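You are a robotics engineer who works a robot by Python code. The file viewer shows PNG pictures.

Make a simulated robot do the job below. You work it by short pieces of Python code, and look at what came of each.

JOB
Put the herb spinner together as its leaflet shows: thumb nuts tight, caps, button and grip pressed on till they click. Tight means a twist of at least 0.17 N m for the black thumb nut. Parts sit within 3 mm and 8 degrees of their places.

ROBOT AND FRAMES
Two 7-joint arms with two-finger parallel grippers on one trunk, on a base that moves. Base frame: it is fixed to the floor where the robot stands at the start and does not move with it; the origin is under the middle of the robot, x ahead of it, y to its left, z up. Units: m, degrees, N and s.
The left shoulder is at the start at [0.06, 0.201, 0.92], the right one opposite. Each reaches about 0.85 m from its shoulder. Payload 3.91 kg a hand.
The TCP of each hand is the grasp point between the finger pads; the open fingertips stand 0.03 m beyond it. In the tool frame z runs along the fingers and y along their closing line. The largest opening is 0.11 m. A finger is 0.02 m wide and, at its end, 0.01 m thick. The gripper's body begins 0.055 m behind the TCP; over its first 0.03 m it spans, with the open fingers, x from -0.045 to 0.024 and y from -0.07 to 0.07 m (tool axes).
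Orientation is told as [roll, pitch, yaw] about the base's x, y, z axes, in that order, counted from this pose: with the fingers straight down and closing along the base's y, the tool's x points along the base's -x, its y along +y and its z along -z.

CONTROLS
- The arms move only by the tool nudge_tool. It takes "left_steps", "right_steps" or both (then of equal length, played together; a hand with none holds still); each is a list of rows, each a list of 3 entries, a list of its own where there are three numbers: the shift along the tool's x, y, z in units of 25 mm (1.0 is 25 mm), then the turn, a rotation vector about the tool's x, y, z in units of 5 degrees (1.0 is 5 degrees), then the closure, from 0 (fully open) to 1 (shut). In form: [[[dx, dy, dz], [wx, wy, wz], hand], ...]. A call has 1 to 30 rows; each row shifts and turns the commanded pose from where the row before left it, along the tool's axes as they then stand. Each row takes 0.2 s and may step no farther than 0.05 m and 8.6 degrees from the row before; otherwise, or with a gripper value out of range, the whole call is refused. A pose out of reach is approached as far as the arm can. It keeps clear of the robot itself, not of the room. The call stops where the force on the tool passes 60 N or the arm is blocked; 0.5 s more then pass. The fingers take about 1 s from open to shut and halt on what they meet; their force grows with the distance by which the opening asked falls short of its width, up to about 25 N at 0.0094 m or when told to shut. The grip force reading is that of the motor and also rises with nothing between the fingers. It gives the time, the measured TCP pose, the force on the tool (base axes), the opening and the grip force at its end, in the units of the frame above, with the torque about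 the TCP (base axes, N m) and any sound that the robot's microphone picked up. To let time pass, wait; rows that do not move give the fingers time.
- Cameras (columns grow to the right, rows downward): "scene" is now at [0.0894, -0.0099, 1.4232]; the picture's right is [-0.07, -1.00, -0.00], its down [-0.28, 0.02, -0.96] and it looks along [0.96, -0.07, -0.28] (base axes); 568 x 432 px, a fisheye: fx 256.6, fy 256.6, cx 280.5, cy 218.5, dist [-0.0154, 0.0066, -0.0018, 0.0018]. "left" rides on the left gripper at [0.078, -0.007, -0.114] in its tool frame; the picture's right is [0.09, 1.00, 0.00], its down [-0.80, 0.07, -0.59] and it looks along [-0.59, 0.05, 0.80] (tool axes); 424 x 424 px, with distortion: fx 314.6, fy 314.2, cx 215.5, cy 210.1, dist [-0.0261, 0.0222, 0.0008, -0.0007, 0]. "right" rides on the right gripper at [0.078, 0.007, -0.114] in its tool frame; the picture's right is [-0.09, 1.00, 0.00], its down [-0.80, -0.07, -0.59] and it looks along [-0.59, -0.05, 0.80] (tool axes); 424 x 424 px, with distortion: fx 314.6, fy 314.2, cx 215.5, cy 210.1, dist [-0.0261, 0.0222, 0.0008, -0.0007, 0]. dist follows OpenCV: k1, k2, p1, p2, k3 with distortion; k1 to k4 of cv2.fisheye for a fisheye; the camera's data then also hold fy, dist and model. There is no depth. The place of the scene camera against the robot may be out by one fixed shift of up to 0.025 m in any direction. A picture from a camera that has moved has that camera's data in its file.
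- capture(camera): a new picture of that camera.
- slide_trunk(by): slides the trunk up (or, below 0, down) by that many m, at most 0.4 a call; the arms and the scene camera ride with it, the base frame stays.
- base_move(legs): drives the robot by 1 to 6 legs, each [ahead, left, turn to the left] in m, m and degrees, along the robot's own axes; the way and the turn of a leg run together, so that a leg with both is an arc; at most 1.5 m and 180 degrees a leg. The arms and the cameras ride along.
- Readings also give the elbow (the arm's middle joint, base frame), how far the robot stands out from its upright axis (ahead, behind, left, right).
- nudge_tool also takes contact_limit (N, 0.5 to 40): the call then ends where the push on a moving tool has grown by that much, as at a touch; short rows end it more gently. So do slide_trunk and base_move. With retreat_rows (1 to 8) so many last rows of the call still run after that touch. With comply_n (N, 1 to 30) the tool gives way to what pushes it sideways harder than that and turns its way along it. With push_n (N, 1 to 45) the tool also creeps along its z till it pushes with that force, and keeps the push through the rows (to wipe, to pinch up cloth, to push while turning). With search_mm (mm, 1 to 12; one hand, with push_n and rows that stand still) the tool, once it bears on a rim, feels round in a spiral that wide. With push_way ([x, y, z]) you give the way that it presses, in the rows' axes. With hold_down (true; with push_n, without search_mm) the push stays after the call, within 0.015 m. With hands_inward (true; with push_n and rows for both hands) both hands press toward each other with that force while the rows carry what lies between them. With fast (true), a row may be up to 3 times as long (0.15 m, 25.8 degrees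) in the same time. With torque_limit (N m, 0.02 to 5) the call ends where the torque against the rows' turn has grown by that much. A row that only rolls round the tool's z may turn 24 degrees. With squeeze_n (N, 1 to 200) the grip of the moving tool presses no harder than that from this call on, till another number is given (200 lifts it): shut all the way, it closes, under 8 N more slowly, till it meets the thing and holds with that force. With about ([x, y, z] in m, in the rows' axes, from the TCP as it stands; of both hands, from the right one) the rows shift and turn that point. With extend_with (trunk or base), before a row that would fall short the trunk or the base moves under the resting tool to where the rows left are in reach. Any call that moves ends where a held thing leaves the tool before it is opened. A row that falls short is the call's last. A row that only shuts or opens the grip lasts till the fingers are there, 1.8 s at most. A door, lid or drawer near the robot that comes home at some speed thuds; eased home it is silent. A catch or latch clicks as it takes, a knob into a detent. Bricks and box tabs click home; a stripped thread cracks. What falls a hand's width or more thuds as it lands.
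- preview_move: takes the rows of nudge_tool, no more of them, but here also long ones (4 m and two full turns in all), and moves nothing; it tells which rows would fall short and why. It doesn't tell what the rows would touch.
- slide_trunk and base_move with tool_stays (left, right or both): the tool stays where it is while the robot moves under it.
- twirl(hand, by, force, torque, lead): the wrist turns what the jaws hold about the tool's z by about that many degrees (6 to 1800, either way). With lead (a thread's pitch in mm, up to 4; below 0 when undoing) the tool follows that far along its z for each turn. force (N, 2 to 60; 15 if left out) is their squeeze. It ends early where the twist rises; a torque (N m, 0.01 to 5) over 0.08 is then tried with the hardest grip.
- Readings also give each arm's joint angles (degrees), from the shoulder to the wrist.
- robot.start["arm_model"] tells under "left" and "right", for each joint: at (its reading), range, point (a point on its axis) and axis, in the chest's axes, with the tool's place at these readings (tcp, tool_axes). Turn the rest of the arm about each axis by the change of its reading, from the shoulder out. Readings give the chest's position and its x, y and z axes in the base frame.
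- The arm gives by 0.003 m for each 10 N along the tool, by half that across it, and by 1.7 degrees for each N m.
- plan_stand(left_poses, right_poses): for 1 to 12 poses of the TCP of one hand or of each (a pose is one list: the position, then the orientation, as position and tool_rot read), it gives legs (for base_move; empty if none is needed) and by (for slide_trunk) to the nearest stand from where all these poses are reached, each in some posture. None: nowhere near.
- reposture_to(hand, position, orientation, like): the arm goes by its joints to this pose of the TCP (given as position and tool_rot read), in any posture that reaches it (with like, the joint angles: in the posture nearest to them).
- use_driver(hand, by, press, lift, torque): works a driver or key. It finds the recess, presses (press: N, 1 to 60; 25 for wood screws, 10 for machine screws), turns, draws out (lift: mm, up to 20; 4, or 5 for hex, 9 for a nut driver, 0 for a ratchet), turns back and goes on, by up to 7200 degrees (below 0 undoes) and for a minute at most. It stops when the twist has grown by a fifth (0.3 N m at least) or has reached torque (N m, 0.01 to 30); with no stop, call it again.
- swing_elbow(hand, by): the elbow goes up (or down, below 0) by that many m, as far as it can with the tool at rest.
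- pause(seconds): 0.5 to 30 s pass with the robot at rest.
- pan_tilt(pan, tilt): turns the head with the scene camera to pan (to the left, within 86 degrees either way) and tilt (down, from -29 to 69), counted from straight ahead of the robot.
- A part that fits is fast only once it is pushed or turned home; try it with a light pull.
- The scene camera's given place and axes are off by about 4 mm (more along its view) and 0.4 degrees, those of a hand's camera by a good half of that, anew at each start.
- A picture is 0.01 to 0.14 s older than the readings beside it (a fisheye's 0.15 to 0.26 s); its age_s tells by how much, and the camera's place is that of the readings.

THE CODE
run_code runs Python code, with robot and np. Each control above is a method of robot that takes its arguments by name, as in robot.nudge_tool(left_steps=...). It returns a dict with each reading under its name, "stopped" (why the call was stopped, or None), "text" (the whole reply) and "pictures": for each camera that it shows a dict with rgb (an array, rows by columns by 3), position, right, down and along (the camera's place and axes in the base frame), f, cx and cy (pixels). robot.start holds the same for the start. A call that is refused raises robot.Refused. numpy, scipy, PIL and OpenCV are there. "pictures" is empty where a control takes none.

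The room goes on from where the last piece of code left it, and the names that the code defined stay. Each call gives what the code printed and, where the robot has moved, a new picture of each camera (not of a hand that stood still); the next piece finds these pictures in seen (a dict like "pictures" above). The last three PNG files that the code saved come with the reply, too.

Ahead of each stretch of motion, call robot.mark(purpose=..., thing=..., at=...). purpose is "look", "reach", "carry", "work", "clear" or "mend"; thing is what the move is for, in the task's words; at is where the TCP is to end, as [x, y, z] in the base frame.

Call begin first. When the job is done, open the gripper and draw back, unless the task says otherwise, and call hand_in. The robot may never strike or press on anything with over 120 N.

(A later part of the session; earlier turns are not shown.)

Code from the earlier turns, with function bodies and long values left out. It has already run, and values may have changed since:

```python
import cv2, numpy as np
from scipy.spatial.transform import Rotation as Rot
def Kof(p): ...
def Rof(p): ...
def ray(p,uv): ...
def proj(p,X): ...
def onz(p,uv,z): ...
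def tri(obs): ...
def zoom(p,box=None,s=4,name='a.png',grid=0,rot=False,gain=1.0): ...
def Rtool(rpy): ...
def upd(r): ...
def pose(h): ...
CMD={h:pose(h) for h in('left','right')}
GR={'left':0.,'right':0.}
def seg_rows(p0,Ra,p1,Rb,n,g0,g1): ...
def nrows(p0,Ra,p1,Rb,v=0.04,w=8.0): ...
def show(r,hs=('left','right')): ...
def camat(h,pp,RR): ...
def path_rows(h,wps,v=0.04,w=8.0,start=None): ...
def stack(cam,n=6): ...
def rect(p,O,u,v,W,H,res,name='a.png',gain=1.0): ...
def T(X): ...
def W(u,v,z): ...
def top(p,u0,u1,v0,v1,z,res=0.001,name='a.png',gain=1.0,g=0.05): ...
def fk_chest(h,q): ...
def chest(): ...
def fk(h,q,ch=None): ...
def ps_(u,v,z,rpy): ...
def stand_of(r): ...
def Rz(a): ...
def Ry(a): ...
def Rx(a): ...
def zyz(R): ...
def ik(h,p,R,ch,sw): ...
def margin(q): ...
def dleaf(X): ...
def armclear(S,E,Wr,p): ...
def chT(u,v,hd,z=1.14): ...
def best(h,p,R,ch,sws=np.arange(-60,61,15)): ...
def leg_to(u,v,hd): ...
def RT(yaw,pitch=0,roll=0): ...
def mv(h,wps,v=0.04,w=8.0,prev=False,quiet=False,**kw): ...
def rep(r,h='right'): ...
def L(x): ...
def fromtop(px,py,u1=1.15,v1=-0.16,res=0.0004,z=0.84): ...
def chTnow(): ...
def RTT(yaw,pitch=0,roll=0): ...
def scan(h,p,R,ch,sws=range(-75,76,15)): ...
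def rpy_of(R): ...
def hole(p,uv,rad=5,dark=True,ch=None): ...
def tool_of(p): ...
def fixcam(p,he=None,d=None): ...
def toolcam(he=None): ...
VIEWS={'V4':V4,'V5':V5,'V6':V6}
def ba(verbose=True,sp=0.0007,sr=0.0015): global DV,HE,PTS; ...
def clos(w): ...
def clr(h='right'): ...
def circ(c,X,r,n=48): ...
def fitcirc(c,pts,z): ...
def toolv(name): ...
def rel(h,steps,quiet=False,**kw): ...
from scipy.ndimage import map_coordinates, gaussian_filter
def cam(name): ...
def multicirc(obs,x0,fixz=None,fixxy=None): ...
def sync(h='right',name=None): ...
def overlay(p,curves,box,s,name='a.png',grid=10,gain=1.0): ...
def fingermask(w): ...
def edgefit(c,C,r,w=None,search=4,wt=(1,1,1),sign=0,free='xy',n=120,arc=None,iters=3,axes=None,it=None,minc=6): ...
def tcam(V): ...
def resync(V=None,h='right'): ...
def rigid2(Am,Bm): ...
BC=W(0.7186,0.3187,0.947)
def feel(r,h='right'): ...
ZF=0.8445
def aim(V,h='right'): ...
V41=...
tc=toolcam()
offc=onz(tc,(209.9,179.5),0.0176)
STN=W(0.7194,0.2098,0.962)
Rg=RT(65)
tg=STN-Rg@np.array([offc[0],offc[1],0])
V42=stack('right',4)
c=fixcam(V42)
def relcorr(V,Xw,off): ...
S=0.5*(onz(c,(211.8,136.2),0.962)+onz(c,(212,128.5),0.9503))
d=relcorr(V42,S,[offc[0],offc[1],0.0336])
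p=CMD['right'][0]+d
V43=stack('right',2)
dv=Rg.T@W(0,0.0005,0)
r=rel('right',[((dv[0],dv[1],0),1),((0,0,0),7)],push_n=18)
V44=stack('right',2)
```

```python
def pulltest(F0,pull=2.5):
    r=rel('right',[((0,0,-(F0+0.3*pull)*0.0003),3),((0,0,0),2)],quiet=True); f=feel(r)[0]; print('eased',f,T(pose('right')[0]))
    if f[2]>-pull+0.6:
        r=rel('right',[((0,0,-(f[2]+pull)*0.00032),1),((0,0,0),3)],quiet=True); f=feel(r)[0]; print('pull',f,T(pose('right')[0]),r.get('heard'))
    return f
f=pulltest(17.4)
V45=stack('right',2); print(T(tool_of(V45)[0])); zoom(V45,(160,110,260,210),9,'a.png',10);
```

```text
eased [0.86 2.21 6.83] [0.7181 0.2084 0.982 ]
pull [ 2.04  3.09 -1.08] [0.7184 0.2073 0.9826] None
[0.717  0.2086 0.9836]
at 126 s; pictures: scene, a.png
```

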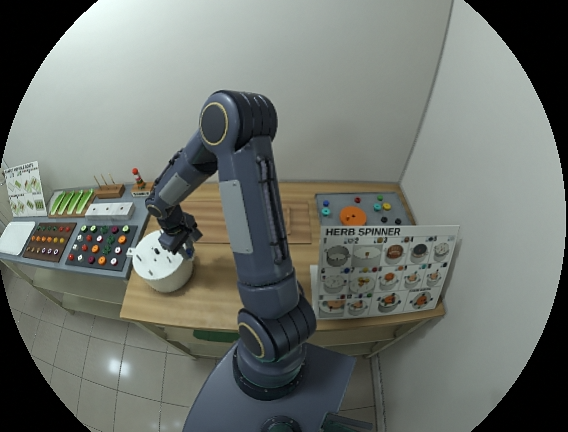

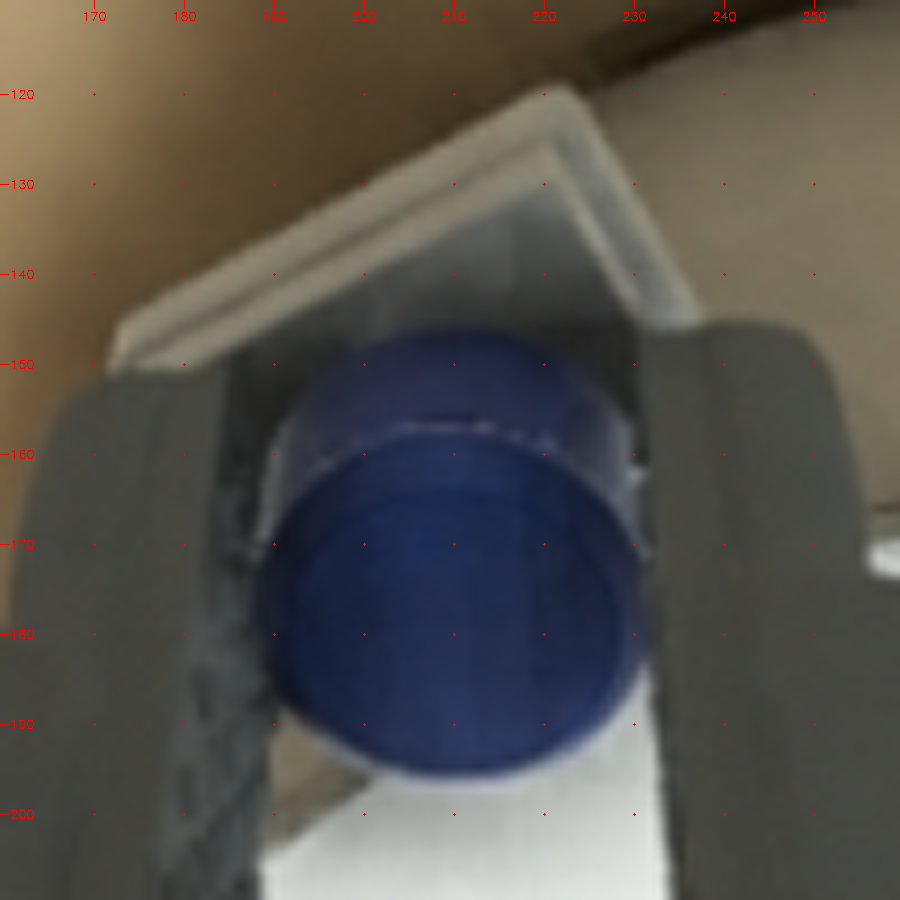

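```python
from scipy.interpolate import CubicSpline, PchipInterpolator
def flow_rows(h,pts,R1,g1=None,rot=(0.08,0.9),gat=0.15,vmax=0.047,ease_in=(0.015,0.032),ease_out=(0.03,0.016,0.007,0.003),via=None):
    p0,Ra=CMD[h]; P=np.array([p0]+[np.array(q,float) for q in pts]); 
    # rounded corners: Chaikin smoothing
    for _ in range(4):
        Q=[P[0]]
        for i in range(len(P)-1):
            a,b=P[i],P[i+1]
            if i>0: Q.append(0.75*a+0.25*b)
            if i<len(P)-2: Q.append(0.25*a+0.75*b)
        Q.append(P[-1]); P=np.array(Q)
    s=np.r_[0,np.cumsum(np.linalg.norm(np.diff(P,axis=0),axis=1))]; Ltot=s[-1]
    rv=Rot.from_matrix(Ra.T@R1).as_rotvec(); ang=np.degrees(np.linalg.norm(rv))
    ei,eo=list(ease_in),list(ease_out)
    while sum(ei)+sum(eo)>0.8*Ltot and (ei or len(eo)>1):
        if ei and (ei[-1]>=eo[0] or len(eo)==1): ei.pop()
        else: eo.pop(0)
    mid=Ltot-sum(ei)-sum(eo); n=max(1,int(np.ceil(mid/vmax)))
    while True:
        ss=np.r_[0,np.cumsum(ei+[mid/n]*n+eo)]; N=len(ss)-1
        fr=np.clip((np.arange(N+1)/N-rot[0])/(rot[1]-rot[0]),0,1)
        if ang*np.diff(fr).max()<=8.4: break
        n+=1
    X=np.stack([np.interp(ss,s,P[:,k]) for k in range(3)],1); Rs=[Ra@Rot.from_rotvec(rv*f).as_matrix() for f in fr]
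    rows=[]; g1=GR[h] if g1 is None else g1
    for i in range(N):
        rows.append([L(Rs[i].T@(X[i+1]-X[i])/0.025),L(np.degrees(rv*(fr[i+1]-fr[i]))/5),float(g1 if ss[i+1]/Ltot>=gat else GR[h])])
    return rows,X,Rs,g1
def flow(pts,R1,g1=None,h='right',check=True,**kw):
    rows,X,Rs,g=flow_rows(h,pts,R1,g1,**kw)
    assert len(rows)<=30,len(rows)
    if check:
        t=robot.preview_move(**{h+'_steps':rows})['text']
        if 'every row is in reach' not in t: print(t); raise SystemExit('not in reach')
    r=upd(robot.nudge_tool(**{h+'_steps':rows})); GR[h]=g
    CMD[h]=(X[-1],Rs[-1]) if r['stopped'] is None else pose(h); rep(r,h); clr(h)
    assert r['stopped'] is None
    return r
UP=lambda d: np.array([0,0,d])
robot.mark(purpose='clear',thing='blue cap',at=L(CMD['right'][0]+UP(0.05)))
resync(V45); CMD['right']=(CMD['right'][0],RT(65))
r=rel('right',[((0,0,0),1,clos(0.032))],quiet=True); p=CMD['right'][0].copy()
X=W(1.017,-0.2531,0.8605); Rg=RT(0)
robot.mark(purpose='reach',thing='blue cap',at=L([X[0],X[1],0.878]))
flow([p+UP(0.075),W(0.88,0.0,1.05),np.r_[X[:2],0.99],np.r_[X[:2],0.922]],Rg)
V46=stack('right',3); VIEWS['V46']=V46; c=fixcam(V46); print(T(tool_of(V46)[0]))
Co,ro,n_,e_,E=edgefit(c,X-UP(0.002),0.011,0.032,free='xyr',wt=(-1,-1,2),sign=-1,search=5,arc=lambda E:E[:,1]>proj(c,X)[1]-8); print(T(Co),ro,n_,e_)
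overlay(V46,[E,circ(c,np.r_[Co[:2],ZF],0.011)],(130,70,290,210),6,'a.png');
```

```text
t 131.7 stop: None | T [ 1.0173 -0.2545  0.9239] rpy [-0.1 -0.1 -0.1] err [ 0.3 -1.4  1.9] F [-0.1 -0.1 -0.6] M [-0.01  0.02  0.01] w 0.0318 gf 0.1
   q [82.4, 48.0, -9.4, 48.3, 6.8, 63.9, -21.6] elb [ 0.753 -0.149  1.268] chest [ 0.245 -0.041  1.139]
   leaflet clearance 0.146 swivel -6 reach 0.593
[ 1.0188 -0.2532  0.9247]
[ 1.0205 -0.2514  0.8585] 0.011070104427800861 90 0.1
at 132 s; pictures: scene, right, a.png
```

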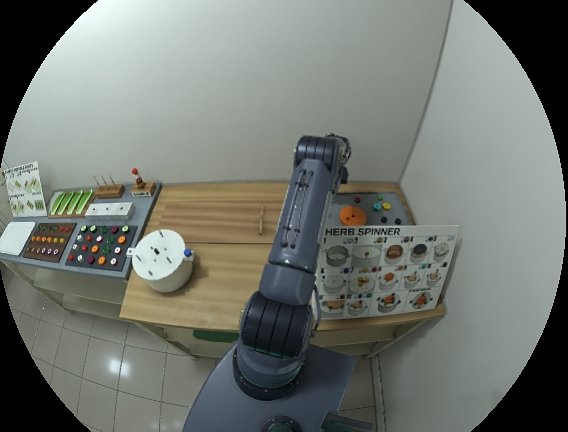

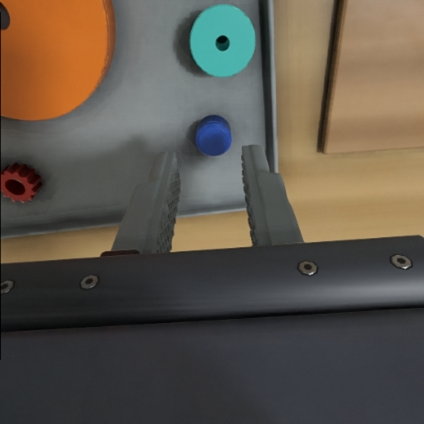

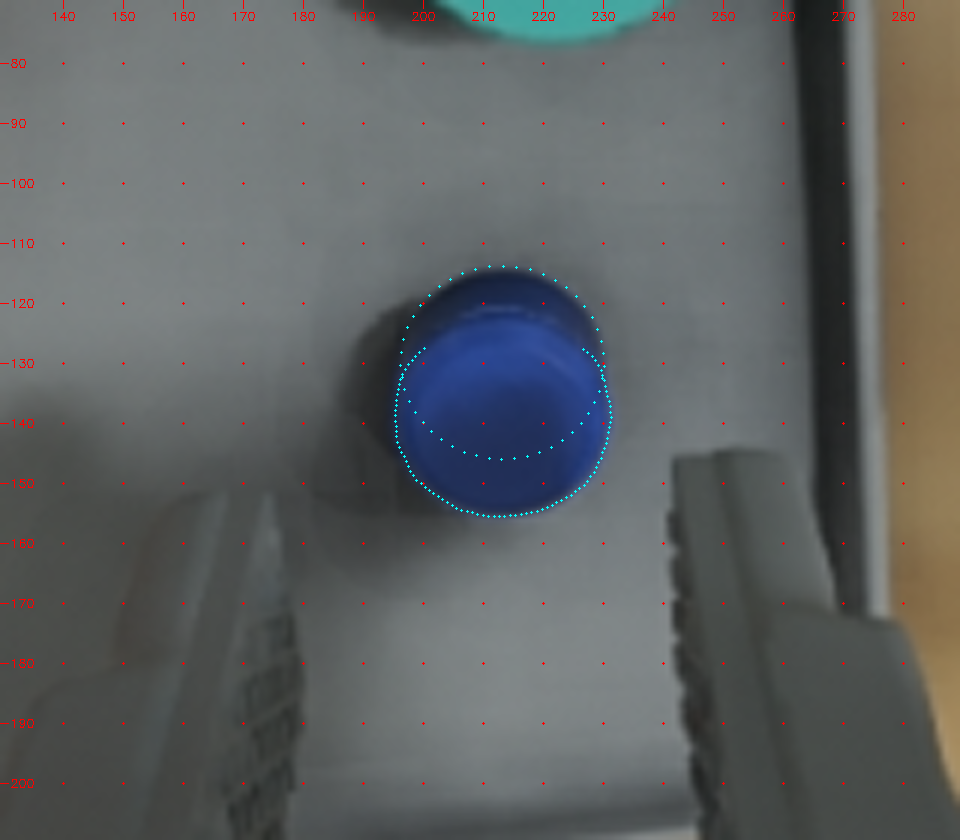

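```python
def anchor(V,h='right'):
    """take the picture's own tool place as the reference for the next, relative move"""
    pp,RR=tool_of(V); CMD[h]=(np.r_[pp[:2],0.5*(pp[2]+pose(h)[0][2])],CMD[h][1])
def descend(tg,g=None,**kw):
    p,R=CMD['right']; d=tg-p
    return mv('right',[(tg-d*[0,0,0.55],R,None,2),(tg-d*[0,0,0.12],R,None,2),(tg,R,None,2)]+([(tg,R,g,1)] if g is not None else []),**kw)
anchor(V46); r=descend(np.r_[Co[:2],0.878],1.0)
V47=stack('right',2); tc=tcam(V47); zt=0.5*(tool_of(V47)[0][2]+pose('right')[0][2])-0.8585
Cc,rc,n_,e_,E=edgefit(tc,(0,0,zt),0.011,0.0207,free='xy',wt=(-1,-1,2),sign=-1,search=5,arc=lambda E:E[:,1]>182); print(Cc,n_,e_)
overlay(V47,[E],(160,120,260,220),9,'b.png')
STF=W(0.7193,0.4268,0.962); Rg=RT(70); offc=np.array([Cc[0],0,zt+0.014]); tg=STF-Rg@np.array([offc[0],0,0]); p=CMD['right'][0].copy()
robot.mark(purpose='carry',thing='blue cap',at=L([tg[0],tg[1],0.984]))
flow([p+UP(0.12),W(0.88,0.08,1.06),np.r_[tg[:2],1.075],np.r_[tg[:2],1.026]],Rg)
V48=stack('right',4); VIEWS['V48']=V48; c=fixcam(V48); print(T(tool_of(V48)[0]))
overlay(V48,[circ(c,STF,0.004,16),circ(c,STF-[0,0,0.0117],0.0045,16)],(160,100,260,200),9,'a.png'); print(proj(c,STF),proj(c,STF-[0,0,0.0117]))
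```

```text
t 133.9 stop: None | T [ 1.0175 -0.2522  0.8774] rpy [-0.1  0.  -0.1] err [-3.  -0.8 -0.6] F [ 0.2 -0.1  0.5] M [-0.01 -0.01  0.04] w 0.0212 gf 25.5
   q [82.6, 53.5, -9.2, 46.3, 7.2, 60.6, -21.5] elb [ 0.765 -0.156  1.237] chest [ 0.245 -0.041  1.139]
[0.0006 0.0001 0.0188] 37 0.19
t 139.4 stop: None | T [0.7185 0.4267 1.0256] rpy [-0.1  0.  69.7] err [-1.  -0.7 -0.4] F [-0.1  1.3 -0.2] M [0.03 0.01 0.03] w 0.0209 gf 25.0
   q [6.7, 50.3, 8.8, 60.7, -28.5, 71.2, 6.7] elb [0.648 0.137 1.333] chest [ 0.245 -0.04   1.14 ]
   leaflet clearance 0.27 swivel 27 reach 0.561
[0.7184 0.4284 1.0267]
[207.6267 136.4495] [207.8757 128.9788]
at 139 s; pictures: scene, right, b.png, a.png
```

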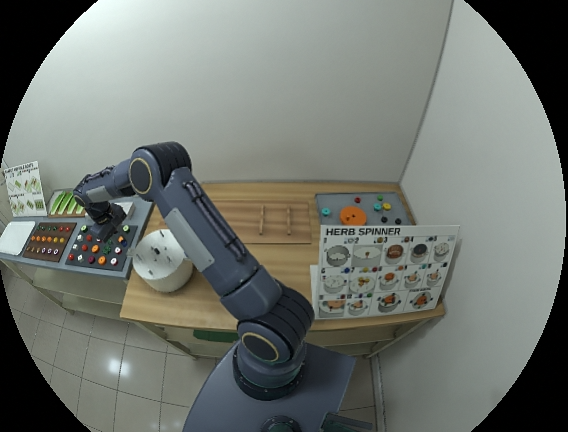

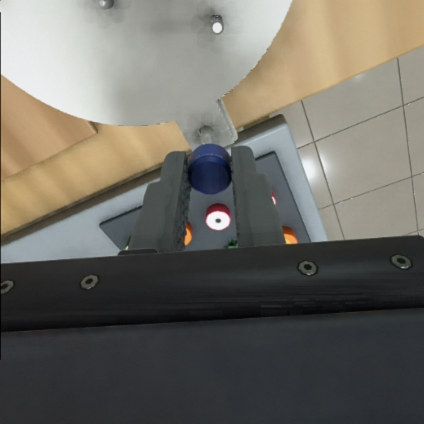

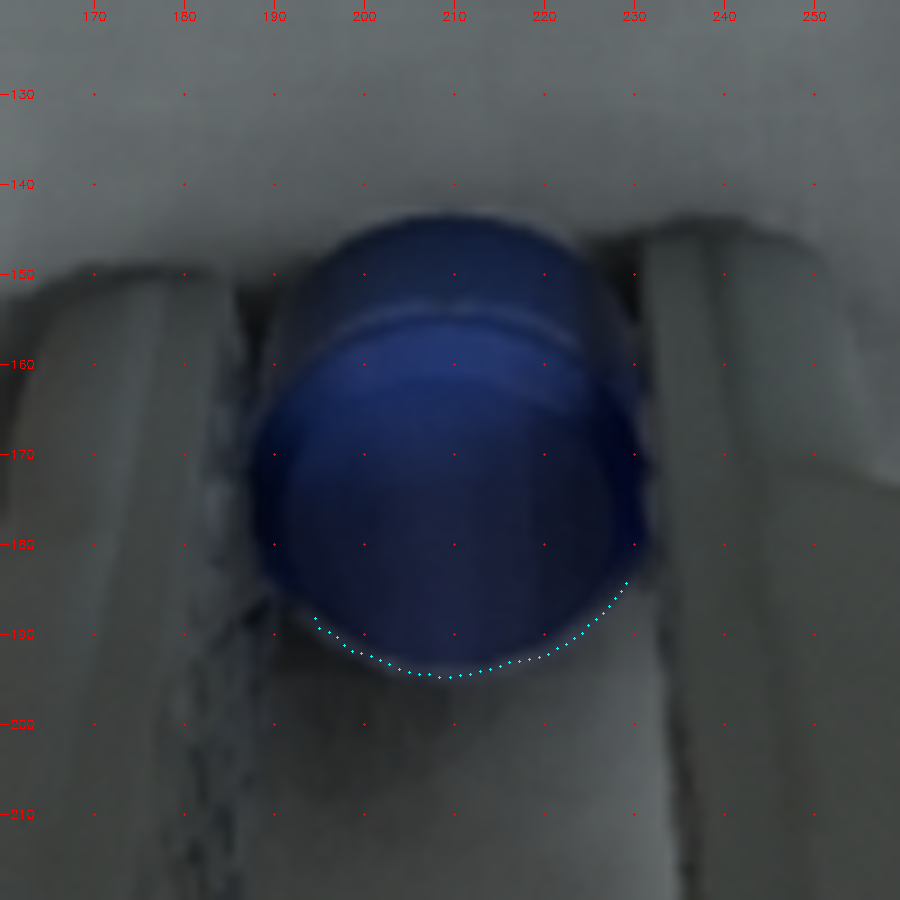

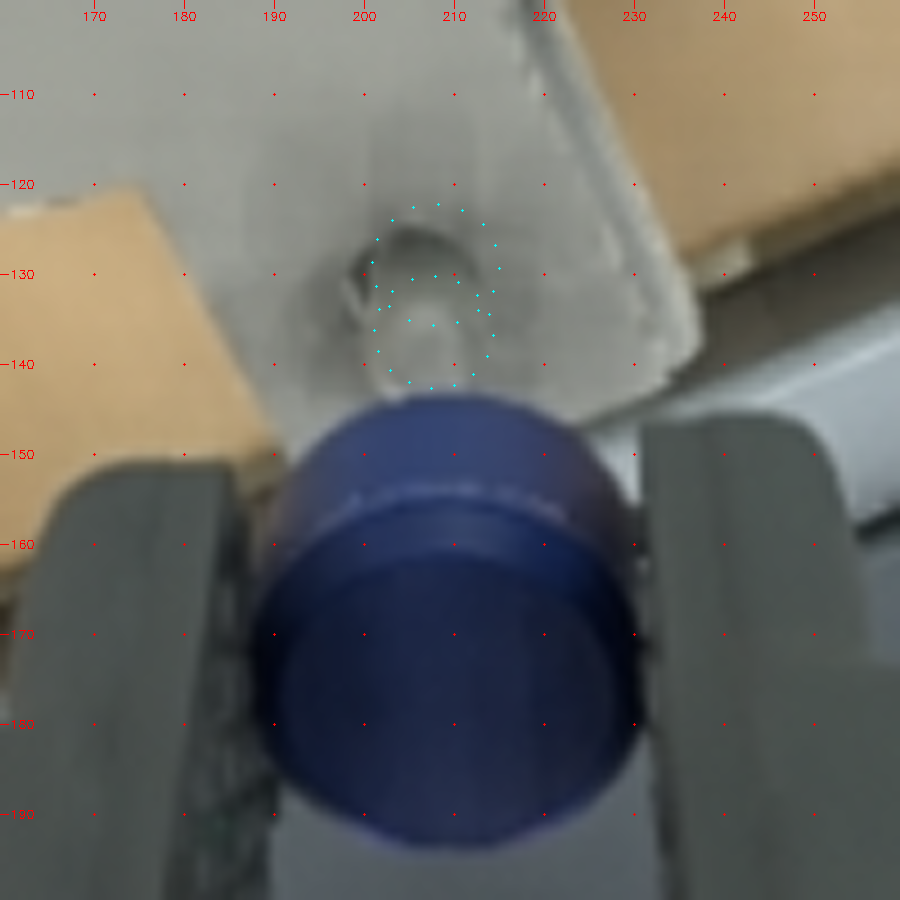

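```python
S=0.5*(onz(c,(206.3,138.5),0.962)+onz(c,(206.2,131.3),0.9503)); print(T(S))
d=relcorr(V48,S,offc+[0.0004,0,0]); print(T(d)*1000)
p=CMD['right'][0]+d
r=mv('right',[(np.r_[p[:2],1.001],Rg,None,3)],quiet=True)
r=mv('right',[(np.r_[p[:2],0.981],Rg,None,10)],contact_limit=4); print(feel(r))
V49=stack('right',2); z=0.5*(tool_of(V49)[0][2]+pose('right')[0][2]); print(T(tool_of(V49)[0]),'cap bottom',z-offc[2])
if z-offc[2]<0.9535:
    robot.mark(purpose='work',thing='blue cap',at=L(CMD['right'][0]-[0,0,0.001]))
    CMD['right']=(CMD['right'][0],Rg); dv=Rg.T@(np.array(r['right_ft_force'])*[1,1,0])*0.0002
    r=rel('right',[((dv[0],dv[1],0),1),((0,0,0),6)],push_n=18); print(feel(r))
V50=stack('right',2); zoom(V50,(160,110,260,210),9,'a.png',10);
```

```text
[0.7208 0.4277 0.9562]
[2.718  0.2452 0.    ]
t 143.0 stop: stopped in row 10 (right hand): the force on the tool changed by as much as was asked; the commanded pose now lies on the row's line, as far along as the tool got | T [0.721  0.4284 0.9839] rpy [ 0.   0.  69.7] err [0. 0. 0.] F [-0.8  1.9  1.7] M [0.04 0.04 0.  ] w 0.0209 gf 24.8
   q [8.0, 53.8, 7.9, 61.7, -29.0, 66.4, 6.7] elb [0.652 0.146 1.317] chest [ 0.245 -0.04   1.14 ]
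   stopped in row 10 (right hand) : the force on the tool changed by as much as was asked; the commanded pose now lies on the row's line, as far along as the tool got
(array([-0.77,  1.86,  1.7 ]), array([0.04, 0.04, 0.  ]))
[0.7214 0.427  0.985 ] cap bottom 0.951628887746026
t 144.6 stop: None | T [0.7206 0.4276 0.9832] rpy [-0.1 -0.3 69.7] err [0. 0. 0.] F [-2.  -1.2 17.5] M [-0.08  0.06  0.02] w 0.0209 gf 24.8
   q [8.0, 54.0, 7.8, 61.6, -29.0, 66.0, 6.7] elb [0.651 0.15  1.314] chest [ 0.244 -0.041  1.14 ]
   left_mean force : [0.01, -0.13, -0.04]
   right_mean force : [-1.87, -0.28, 16.57]
   heard : snap
(array([-1.71, -0.81, 16.57]), array([-0.08,  0.06,  0.02]))
at 145 s; pictures: scene, right, a.png
```

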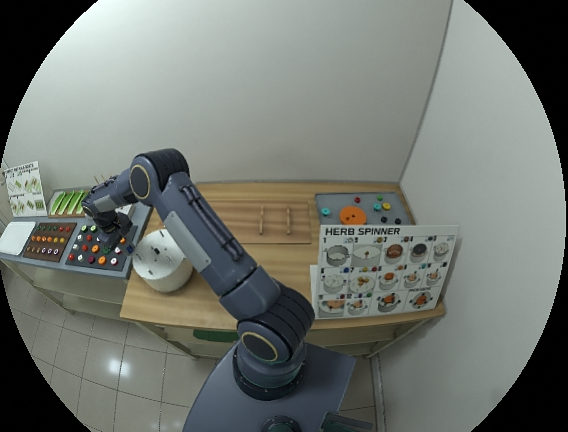

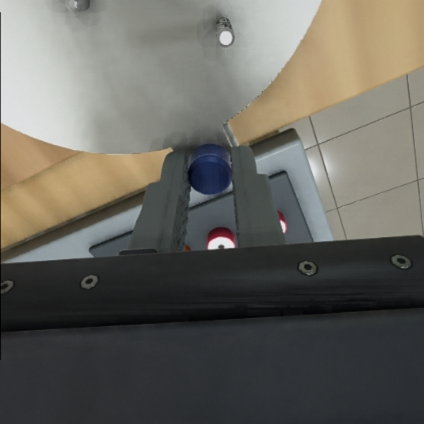

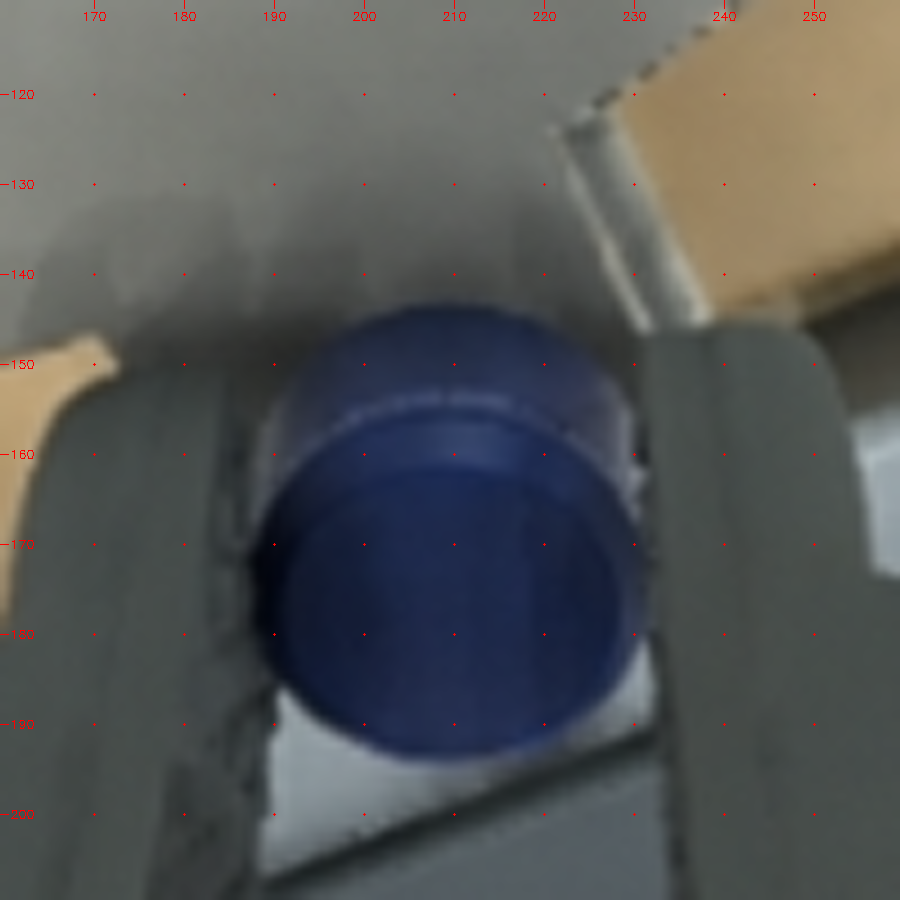

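```python
def pulltest(F0,pull=2.5):
    r=rel('right',[((0,0,-(F0+0.5*pull)*0.00047),3),((0,0,0),3)],quiet=True); f=feel(r)[0]; print('eased',f,T(pose('right')[0]))
    if f[2]>-pull+1.0:
        r=rel('right',[((0,0,-(f[2]+pull)*0.0004),1),((0,0,0),3)],quiet=True); f=feel(r)[0]; print('pull',f,T(pose('right')[0]),r.get('heard'))
    return f
f=pulltest(17.3)
V=stack('right',1); resync(V); CMD['right']=(CMD['right'][0],RT(69.7))
robot.mark(purpose='clear',thing='blue cap',at=L(CMD['right'][0]+UP(0.07)))
r=rel('right',[((0,0,0),1,clos(0.036))],quiet=True); p=CMD['right'][0].copy()
flow([p+UP(0.06),W(0.72,0.41,1.065)],RT(55),ease_out=(0.015,))
robot.mark(purpose='reach',thing='red gear',at=L(W(1.045,-0.391,0.877)))
lg=leg_to(0.244,-0.175,67.7); print(lg)
r=upd(robot.base_move(legs=[lg])); rep(r); print(r['robot x, y, heading'])
V51=stack('right',4); VIEWS['V51']=V51; resync(V51); c=fixcam(V51)
Cl,rl,n_,e_,E=edgefit(c,np.r_[BC[:2],0.9503],0.094,0.036,free='xyz',wt=(0,0,1),sign=-1,search=6); print('lid',T(Cl),n_,e_)
zoom(V51,(0,0,424,260),3.5,'a.png',20);
```

```text
eased [-1.11  2.43 -0.22] [0.7207 0.4275 0.9833]
pull [-0.85  3.53 -0.39] [0.7207 0.4275 0.9833] None
t 149.2 stop: None | T [0.7195 0.4091 1.0651] rpy [-0.2 -0.1 54.9] err [-0.5 -0.9  0.1] F [0.5 0.6 0. ] M [ 0.03 -0.   -0.01] w 0.0359 gf 0.0
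   q [4.6, 44.7, 5.3, 63.1, -25.1, 73.4, 19.3] elb [0.638 0.118 1.359] chest [ 0.246 -0.039  1.14 ]
   leaflet clearance 0.269 swivel 24 reach 0.554
[-0.12750013656878215, -0.04786045167927917, 0.2000000000000003]
t 150.6 stop: None | T [0.715  0.2768 1.0635] rpy [-0.2  0.  55.1] err [  -5.  -133.2   -1.5] F [ 0.5 -0.8  0.7] M [0.   0.03 0.04] w 0.0359 gf 0.2
   q [4.6, 44.9, 5.3, 62.9, -25.1, 73.4, 19.2] elb [ 0.635 -0.014  1.356] chest [ 0.242 -0.173  1.14 ]
[0.1755, -0.2387, 51.0]
lid [0.7193 0.3193 0.9518] 85 0.12
at 151 s; pictures: scene, right, left, a.png
```

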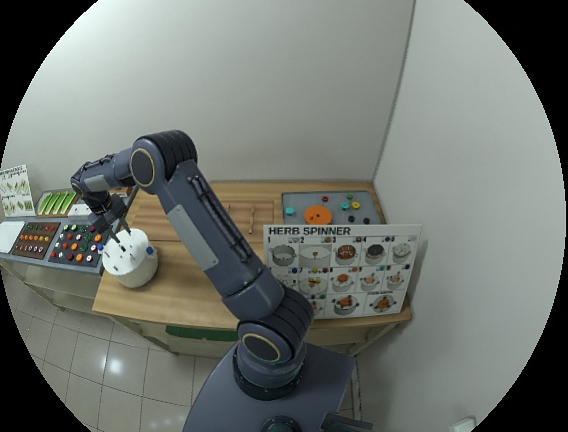

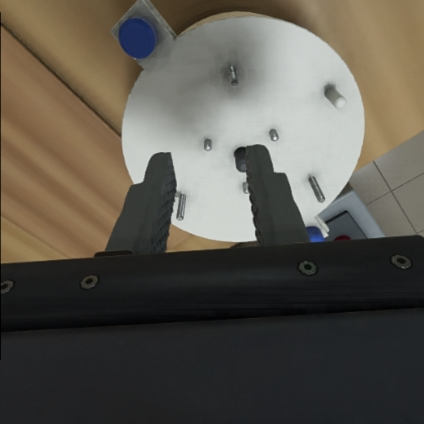

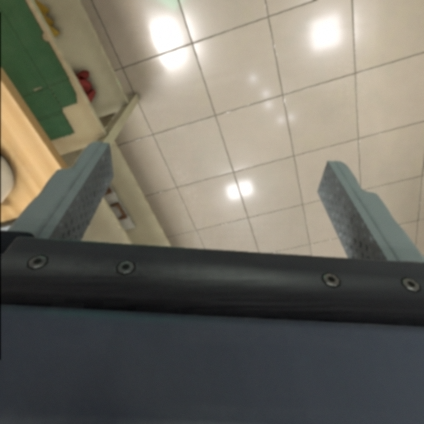

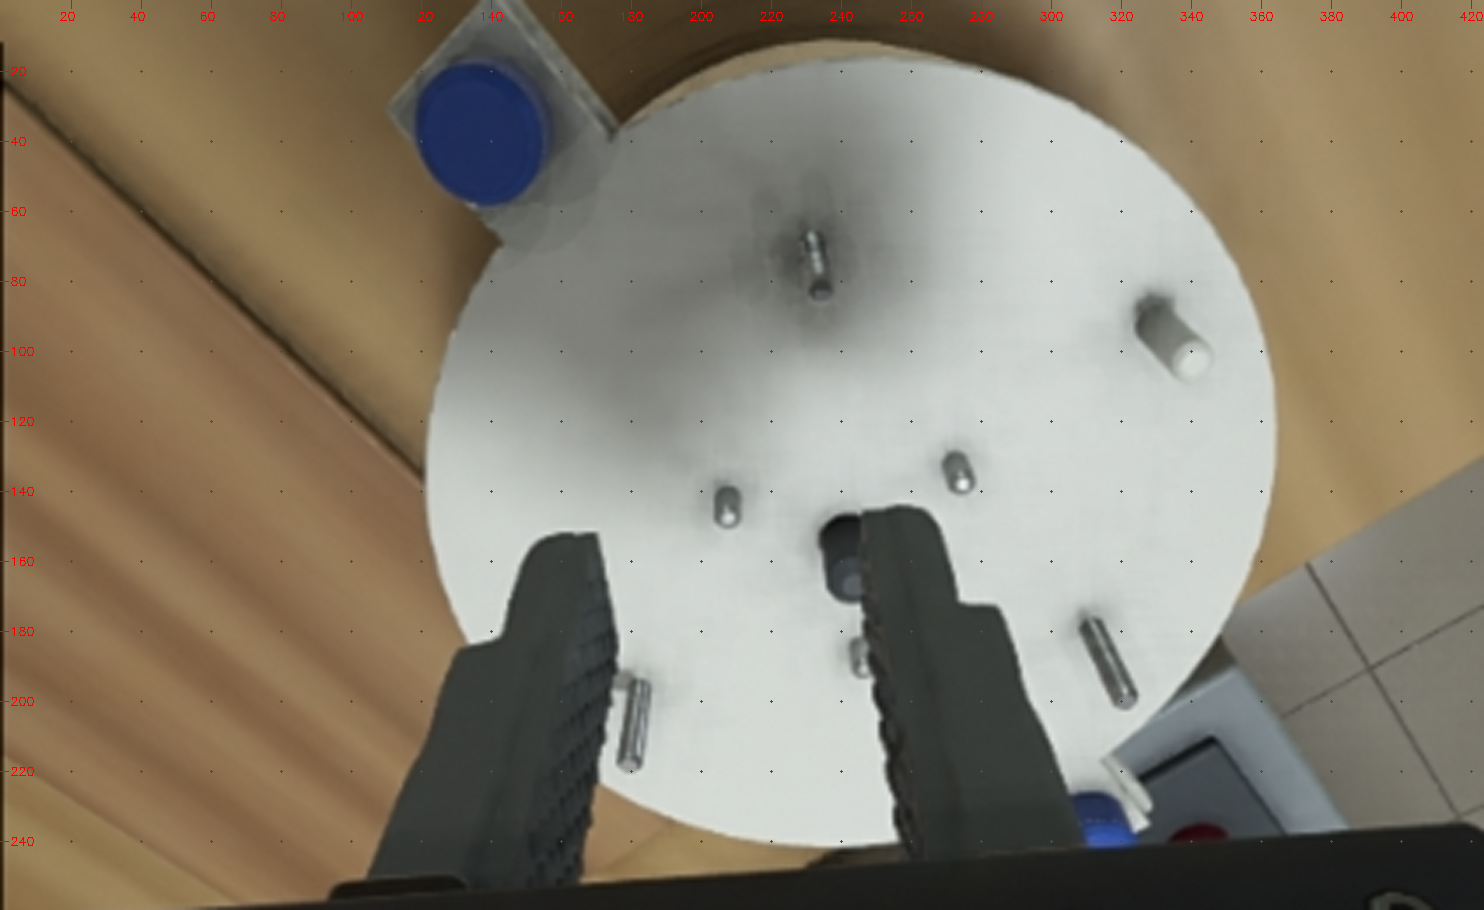

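```python
LIDC=np.r_[Cl[:2],0.9505]
def lidpt(r,a,z=0.0): return LIDC+W(r*np.cos(np.radians(a)),r*np.sin(np.radians(a)),z)
def grasp_tcp(Xc,R,tipz,ox=0.0):
    """TCP such that the part's axis (through Xc) lies at tool x=ox at the part's mid height, with the tips' centre at height tipz"""
    tip=np.array([Xc[0],Xc[1],tipz]); zt=R[:,2]; hx=R[:,0]*[1,1,0]; hx/=np.linalg.norm(hx)
    mid=Xc[2]-tipz; tip=tip+zt*[1,1,0]*mid/abs(zt[2])-hx*ox
    return tip-0.03*zt
X=W(1.045,-0.391,0.8565); Rg=RT(-18,6); tg=grasp_tcp(X-UP(0.006),Rg,0.8475,0.003); p=CMD['right'][0].copy()
flow([W(0.86,0.02,1.07),W(0.98,-0.3,1.02),tg+UP(0.11),tg+UP(0.042)],Rg,clos(0.04))
V52=stack('right',4); VIEWS['V52']=V52; c=fixcam(V52); print(T(tool_of(V52)[0]),proj(c,X))
zoom(V52,(160,90,260,190),9,'a.png',10);
```

```text
t 155.8 stop: None | T [ 1.0462 -0.3932  0.9173] rpy [  0.5  -6.1 -17.9] err [ 1.  -2.1 -2. ] F [-0.1 -0.   0.1] M [-0.02 -0.03  0.01] w 0.0399 gf 0.1
   q [80.9, 51.4, -13.7, 43.5, 12.0, 59.9, -5.3] elb [ 0.761 -0.279  1.246] chest [ 0.243 -0.177  1.14 ]
   leaflet clearance 0.128 swivel -10 reach 0.604
[ 1.0462 -0.3934  0.9181] [210.9329 127.1953]
at 156 s; pictures: scene, right, left, a.png
```

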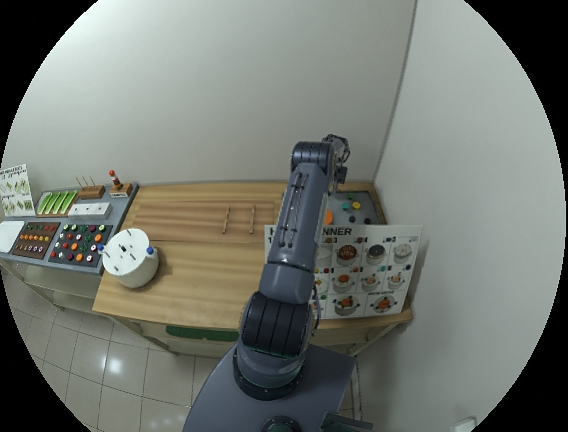

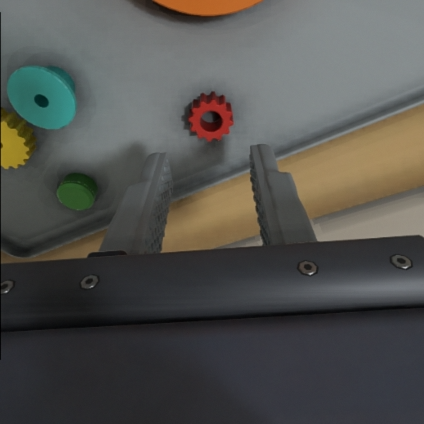

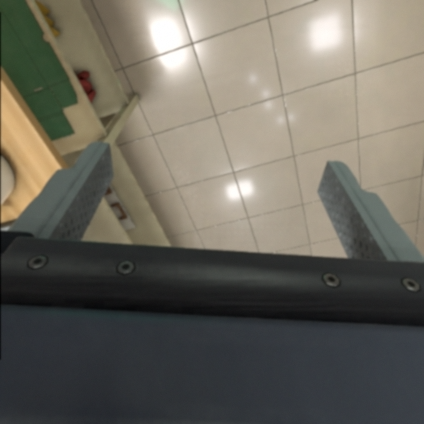

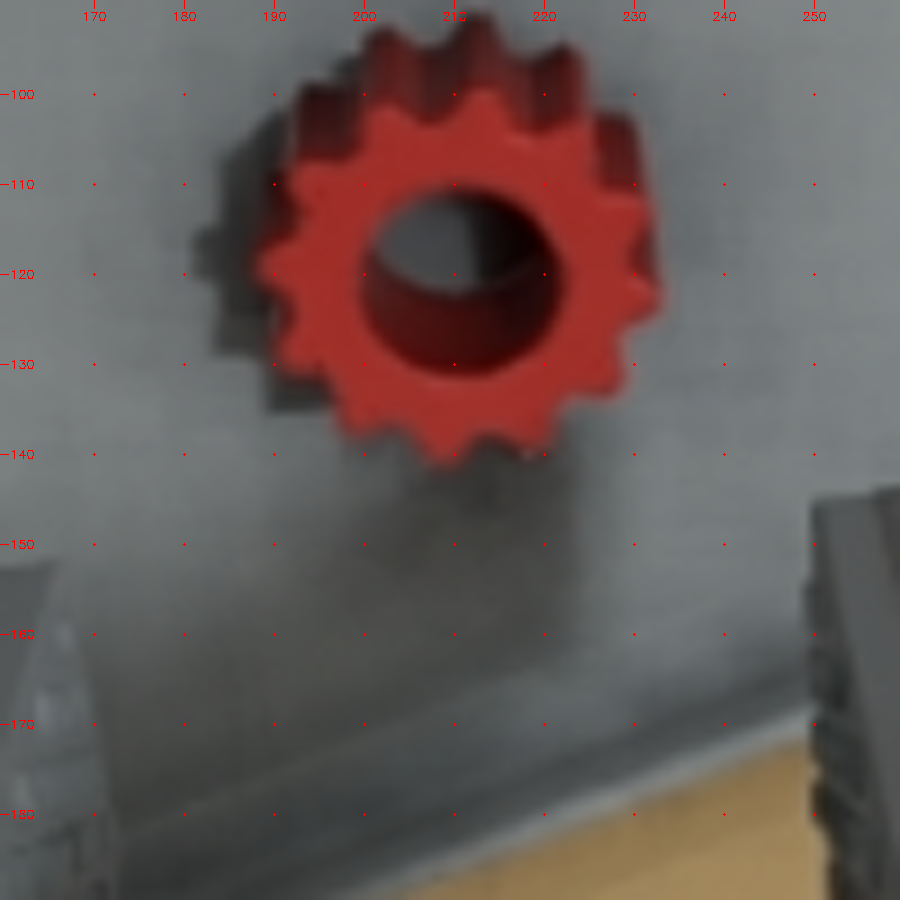

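```python
def teeth(c,C,N,rr,wt,A=None,w=None):
    """phase (deg, about the plane's third axis from its first) of a tooth tip, from a ring of samples"""
    A=np.eye(3) if A is None else A; t=np.linspace(0,2*np.pi,720,endpoint=False); D=np.cos(t)[:,None]*A[:,0]+np.sin(t)[:,None]*A[:,1]
    uv=proj(c,C+rr*D); img=c['rgb'].astype(float)@np.array(wt,float); v=map_coordinates(img,[uv[:,1],uv[:,0]],order=1)
    ok=np.ones(720,bool)
    if w is not None: ok=~fingermask(w)[uv[:,1].round().astype(int),uv[:,0].round().astype(int)]
    v=v-gaussian_filter(v,720/N/2,mode='wrap'); z=(v*np.exp(1j*N*t))[ok].mean(); return np.degrees(np.angle(z))/N,abs(z)
for z in (0.8545,0.8565,0.8585):
    Cr,rr_,n_,e_,E=edgefit(c,onz(c,(210.8,120.8),z),0.0065,0.04,free='xyr',wt=(1,-0.5,-0.5),sign=1,search=2); print(z,T(Cr),rr_,n_,e_,'floor edge',circ(c,np.r_[Cr[:2],ZF],rr_,200)[:,1].max())
Cr,rr_,n_,e_,E=edgefit(c,onz(c,(210.8,120.8),0.8565),0.0065,0.04,free='xyr',wt=(1,-0.5,-0.5),sign=1,search=2)
anchor(V52); tg=grasp_tcp(Cr-UP(0.006),Rg,0.8475,0.003); r=descend(tg,1.0); clr()
V53=stack('right',3); VIEWS['V53']=V53; zoom(V53,(160,115,260,215),9,'a.png',10); print(T(tool_of(V53)[0]))
```

```text
0.8545 [ 1.0423 -0.39    0.8545] 0.006450394409732521 120 0.1 floor edge 123.24529782610612
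0.8565 [ 1.0414 -0.3897  0.8565] 0.006373535462250205 120 0.1 floor edge 121.62772970600665
0.8585 [ 1.0405 -0.3893  0.8585] 0.006297191696055002 120 0.1 floor edge 120.00371304483537
t 157.7 stop: None | T [ 1.0412 -0.3897  0.8785] rpy [  0.5  -6.  -17.9] err [-0.4  0.   1.2] F [ 0.5  0.  -0.1] M [-0.05  0.03 -0.03] w 0.0218 gf 25.2
   q [80.8, 54.5, -13.4, 44.7, 12.3, 55.6, -5.4] elb [ 0.767 -0.279  1.235] chest [ 0.243 -0.177  1.14 ]
   leaflet clearance 0.115 swivel -10 reach 0.601
[ 1.042  -0.3892  0.8783]
at 158 s; pictures: scene, right, a.png
```

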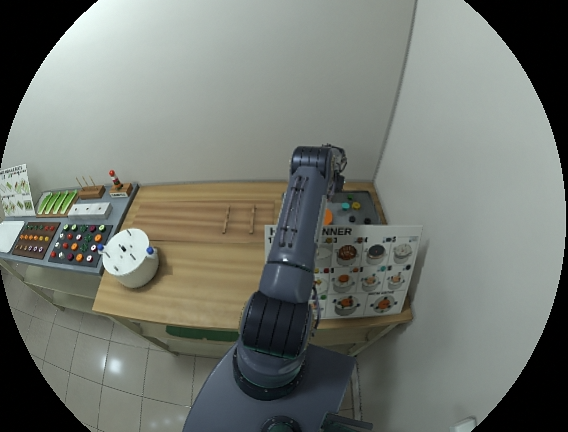

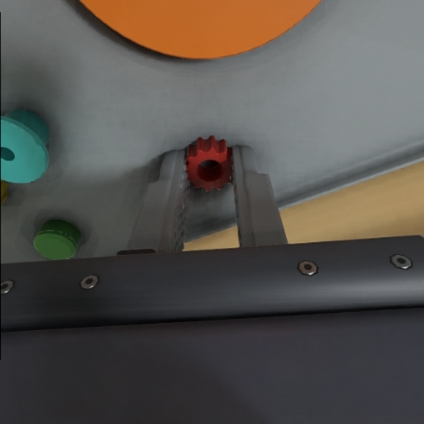

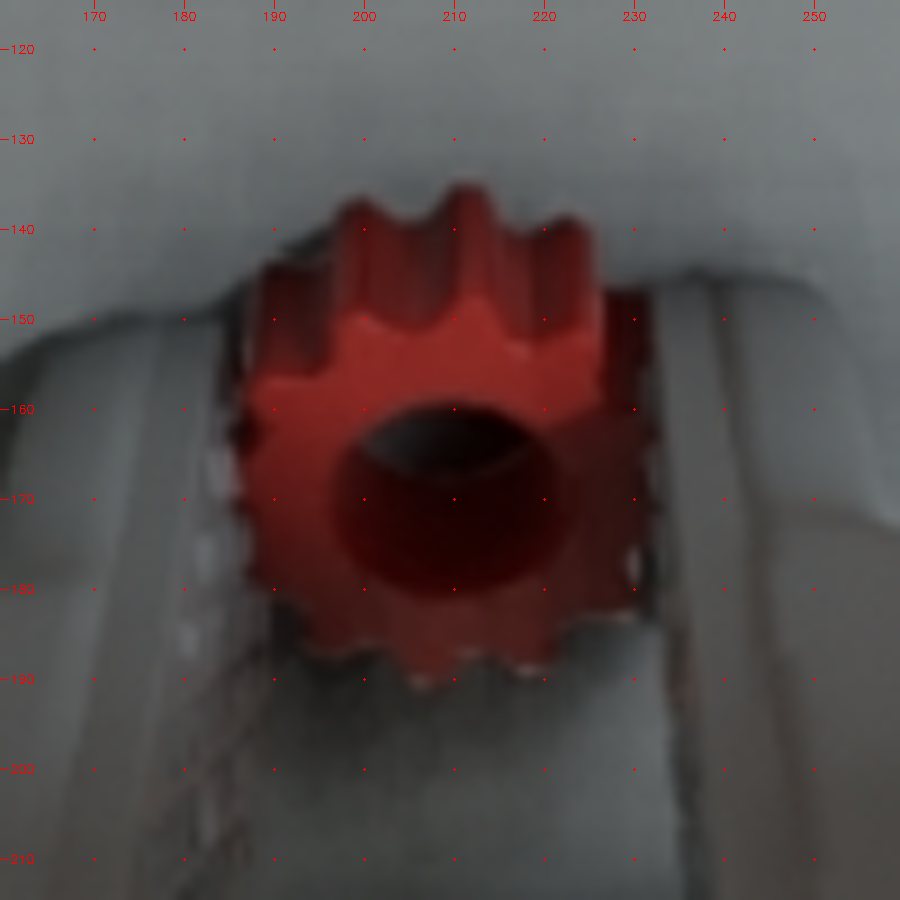

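```python
def zmean(V): return 0.5*(tool_of(V)[0][2]+pose('right')[0][2])
def held(V,Cw,h):
    """tool-frame places of a held part's top and bottom centres, from its top centre Cw in picture V"""
    pp,RR=tool_of(V); return RR.T@(Cw-pp),RR.T@(Cw-UP(h)-pp)
c=fixcam(V53); Cr,rr_,n_,e_,E=edgefit(c,onz(c,(209.7,170),0.8565),0.0064,None,free='xy',wt=(1,-0.5,-0.5),sign=1,search=2,minc=3); print(T(Cr),n_,e_)
ht,hb=held(V53,Cr,0.012); print(ht,hb)
def carry(pin_top,Rg,hb,gap=0.028,mid=None,g=None,lift=0.12):
    tg=pin_top+UP(gap)-Rg@hb; p=CMD['right'][0].copy()
    mids=mid if mid is not None else [W(0.90,-0.08,1.07)]
    flow([p+UP(lift)]+mids+[tg+UP(0.055),tg],Rg); return tg
SH=lidpt(0,0,0.0195); Rg=RT(60,6)
robot.mark(purpose='carry',thing='red gear',at=L(lidpt(0,0)-Rg@hb))
tg=carry(SH,Rg,hb,0.035)
V54=stack('right',4); VIEWS['V54']=V54; c=fixcam(V54); print(T(tool_of(V54)[0]),proj(c,SH),proj(c,LIDC))
overlay(V54,[circ(c,SH,0.0025,12),circ(c,LIDC,0.0066,24)],(160,80,260,200),8,'a.png')
Cl,rl,n_,e_,E=edgefit(c,LIDC,0.094,0.022,free='xyz',wt=(0,0,1),sign=-1,search=6); print('lid',T(Cl),n_,e_)
```

```text
[ 1.0423 -0.3889  0.8565] 88 0.29
[0.002  0.0002 0.0217] [0.0033 0.0001 0.0337]
t 163.5 stop: None | T [0.7184 0.3178 1.0417] rpy [ 0.2 -6.1 59.9] err [-0.9 -1.2  2.9] F [1.  0.2 0.8] M [-0.03  0.02 -0.01] w 0.0216 gf 25.6
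   q [3.9, 50.2, 5.9, 58.3, -27.4, 67.2, 16.1] elb [0.629 0.008 1.338] chest [ 0.241 -0.175  1.139]
   leaflet clearance 0.234 swivel 25 reach 0.568
[0.7194 0.3208 1.0435] [207.2071 118.7322] [207.1892 105.0762]
lid [0.72   0.318  0.9534] 64 0.1
at 164 s; pictures: scene, right, a.png
```

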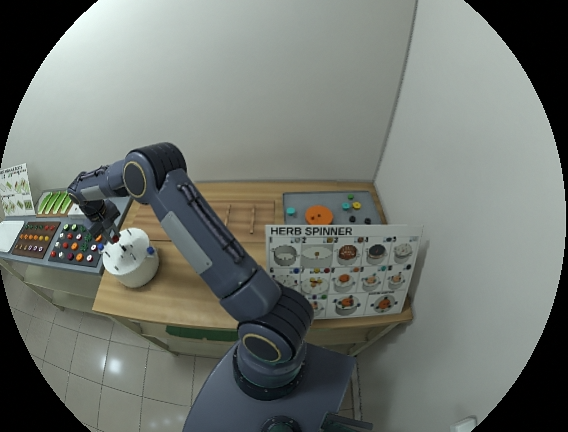

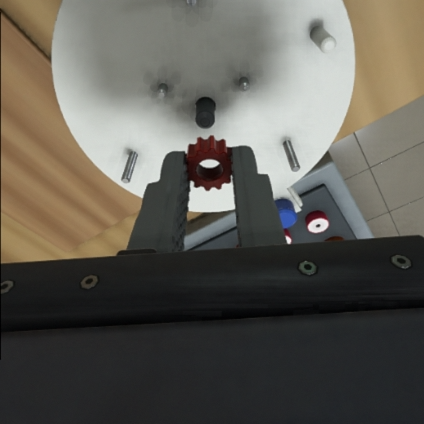

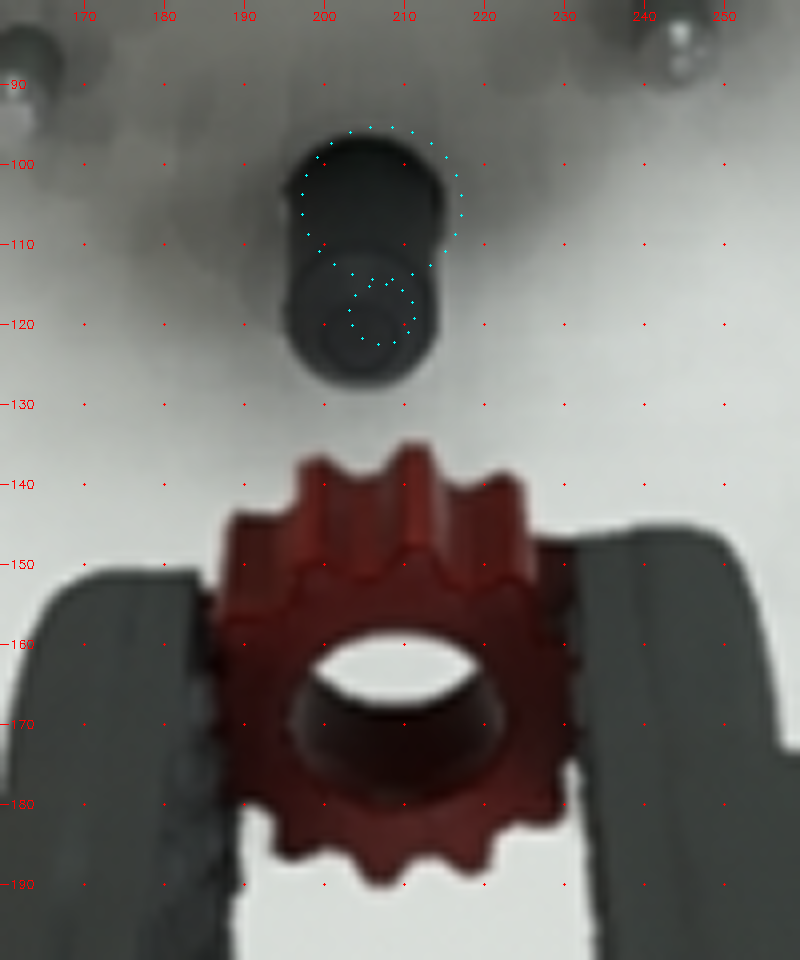

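```python
print(T(onz(c,(204.7,121.2),Cl[2]+0.0195)),T(onz(c,(205,105.8),Cl[2])))
def insert(V,seat,hb,pinh,lim=4,over=0.003,step=0.002):
    """seat: where the part's bottom centre has to end, in picture V's frame"""
    pp,RR=tool_of(V); d=seat-(pp+RR@hb); p,R=CMD['right']; end=p+d; print('corr',T(d)*1000)
    r=mv('right',[(end+UP(pinh+0.009),R,None,2),(end+UP(pinh+0.004),R,None,1)],quiet=True)
    r=mv('right',[(end-UP(over),R,None,int(np.ceil((pinh+0.004+over)/step)))],contact_limit=lim)
    CMD['right']=(CMD['right'][0],R); print('short of the seat by',round((pose('right')[0][2]-end[2])*1000,1),'mm',feel(r)); return r,end
S=0.5*(onz(c,(204.7,121.2),Cl[2]+0.0195)+Cl); S[2]=Cl[2]
r,end=insert(V54,S,hb,0.0195)
V55=stack('right',2); zoom(V55,(140,100,280,220),7,'a.png',10); print(T(tool_of(V55)[0]+tool_of(V55)[1]@hb))
```

```text
[0.7206 0.3185 0.9729] [0.72   0.3178 0.9534]
corr [  0.8906  -2.9525 -56.241 ]
t 167.6 stop: None | T [0.7203 0.3171 0.9825] rpy [ 0.3 -6.1 59.9] err [0.1 1.1 2.9] F [-1.   0.1  2.2] M [-0.    0.08  0.02] w 0.0216 gf 24.8
   q [5.7, 54.1, 4.7, 61.7, -28.0, 59.6, 16.8] elb [0.638 0.02  1.319] chest [ 0.24  -0.175  1.139]
short of the seat by -0.1 mm (array([-0.98,  0.12,  2.2 ]), array([-0.  ,  0.08,  0.02]))
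[0.7203 0.3179 0.9499]
at 168 s; pictures: scene, right, a.png
```

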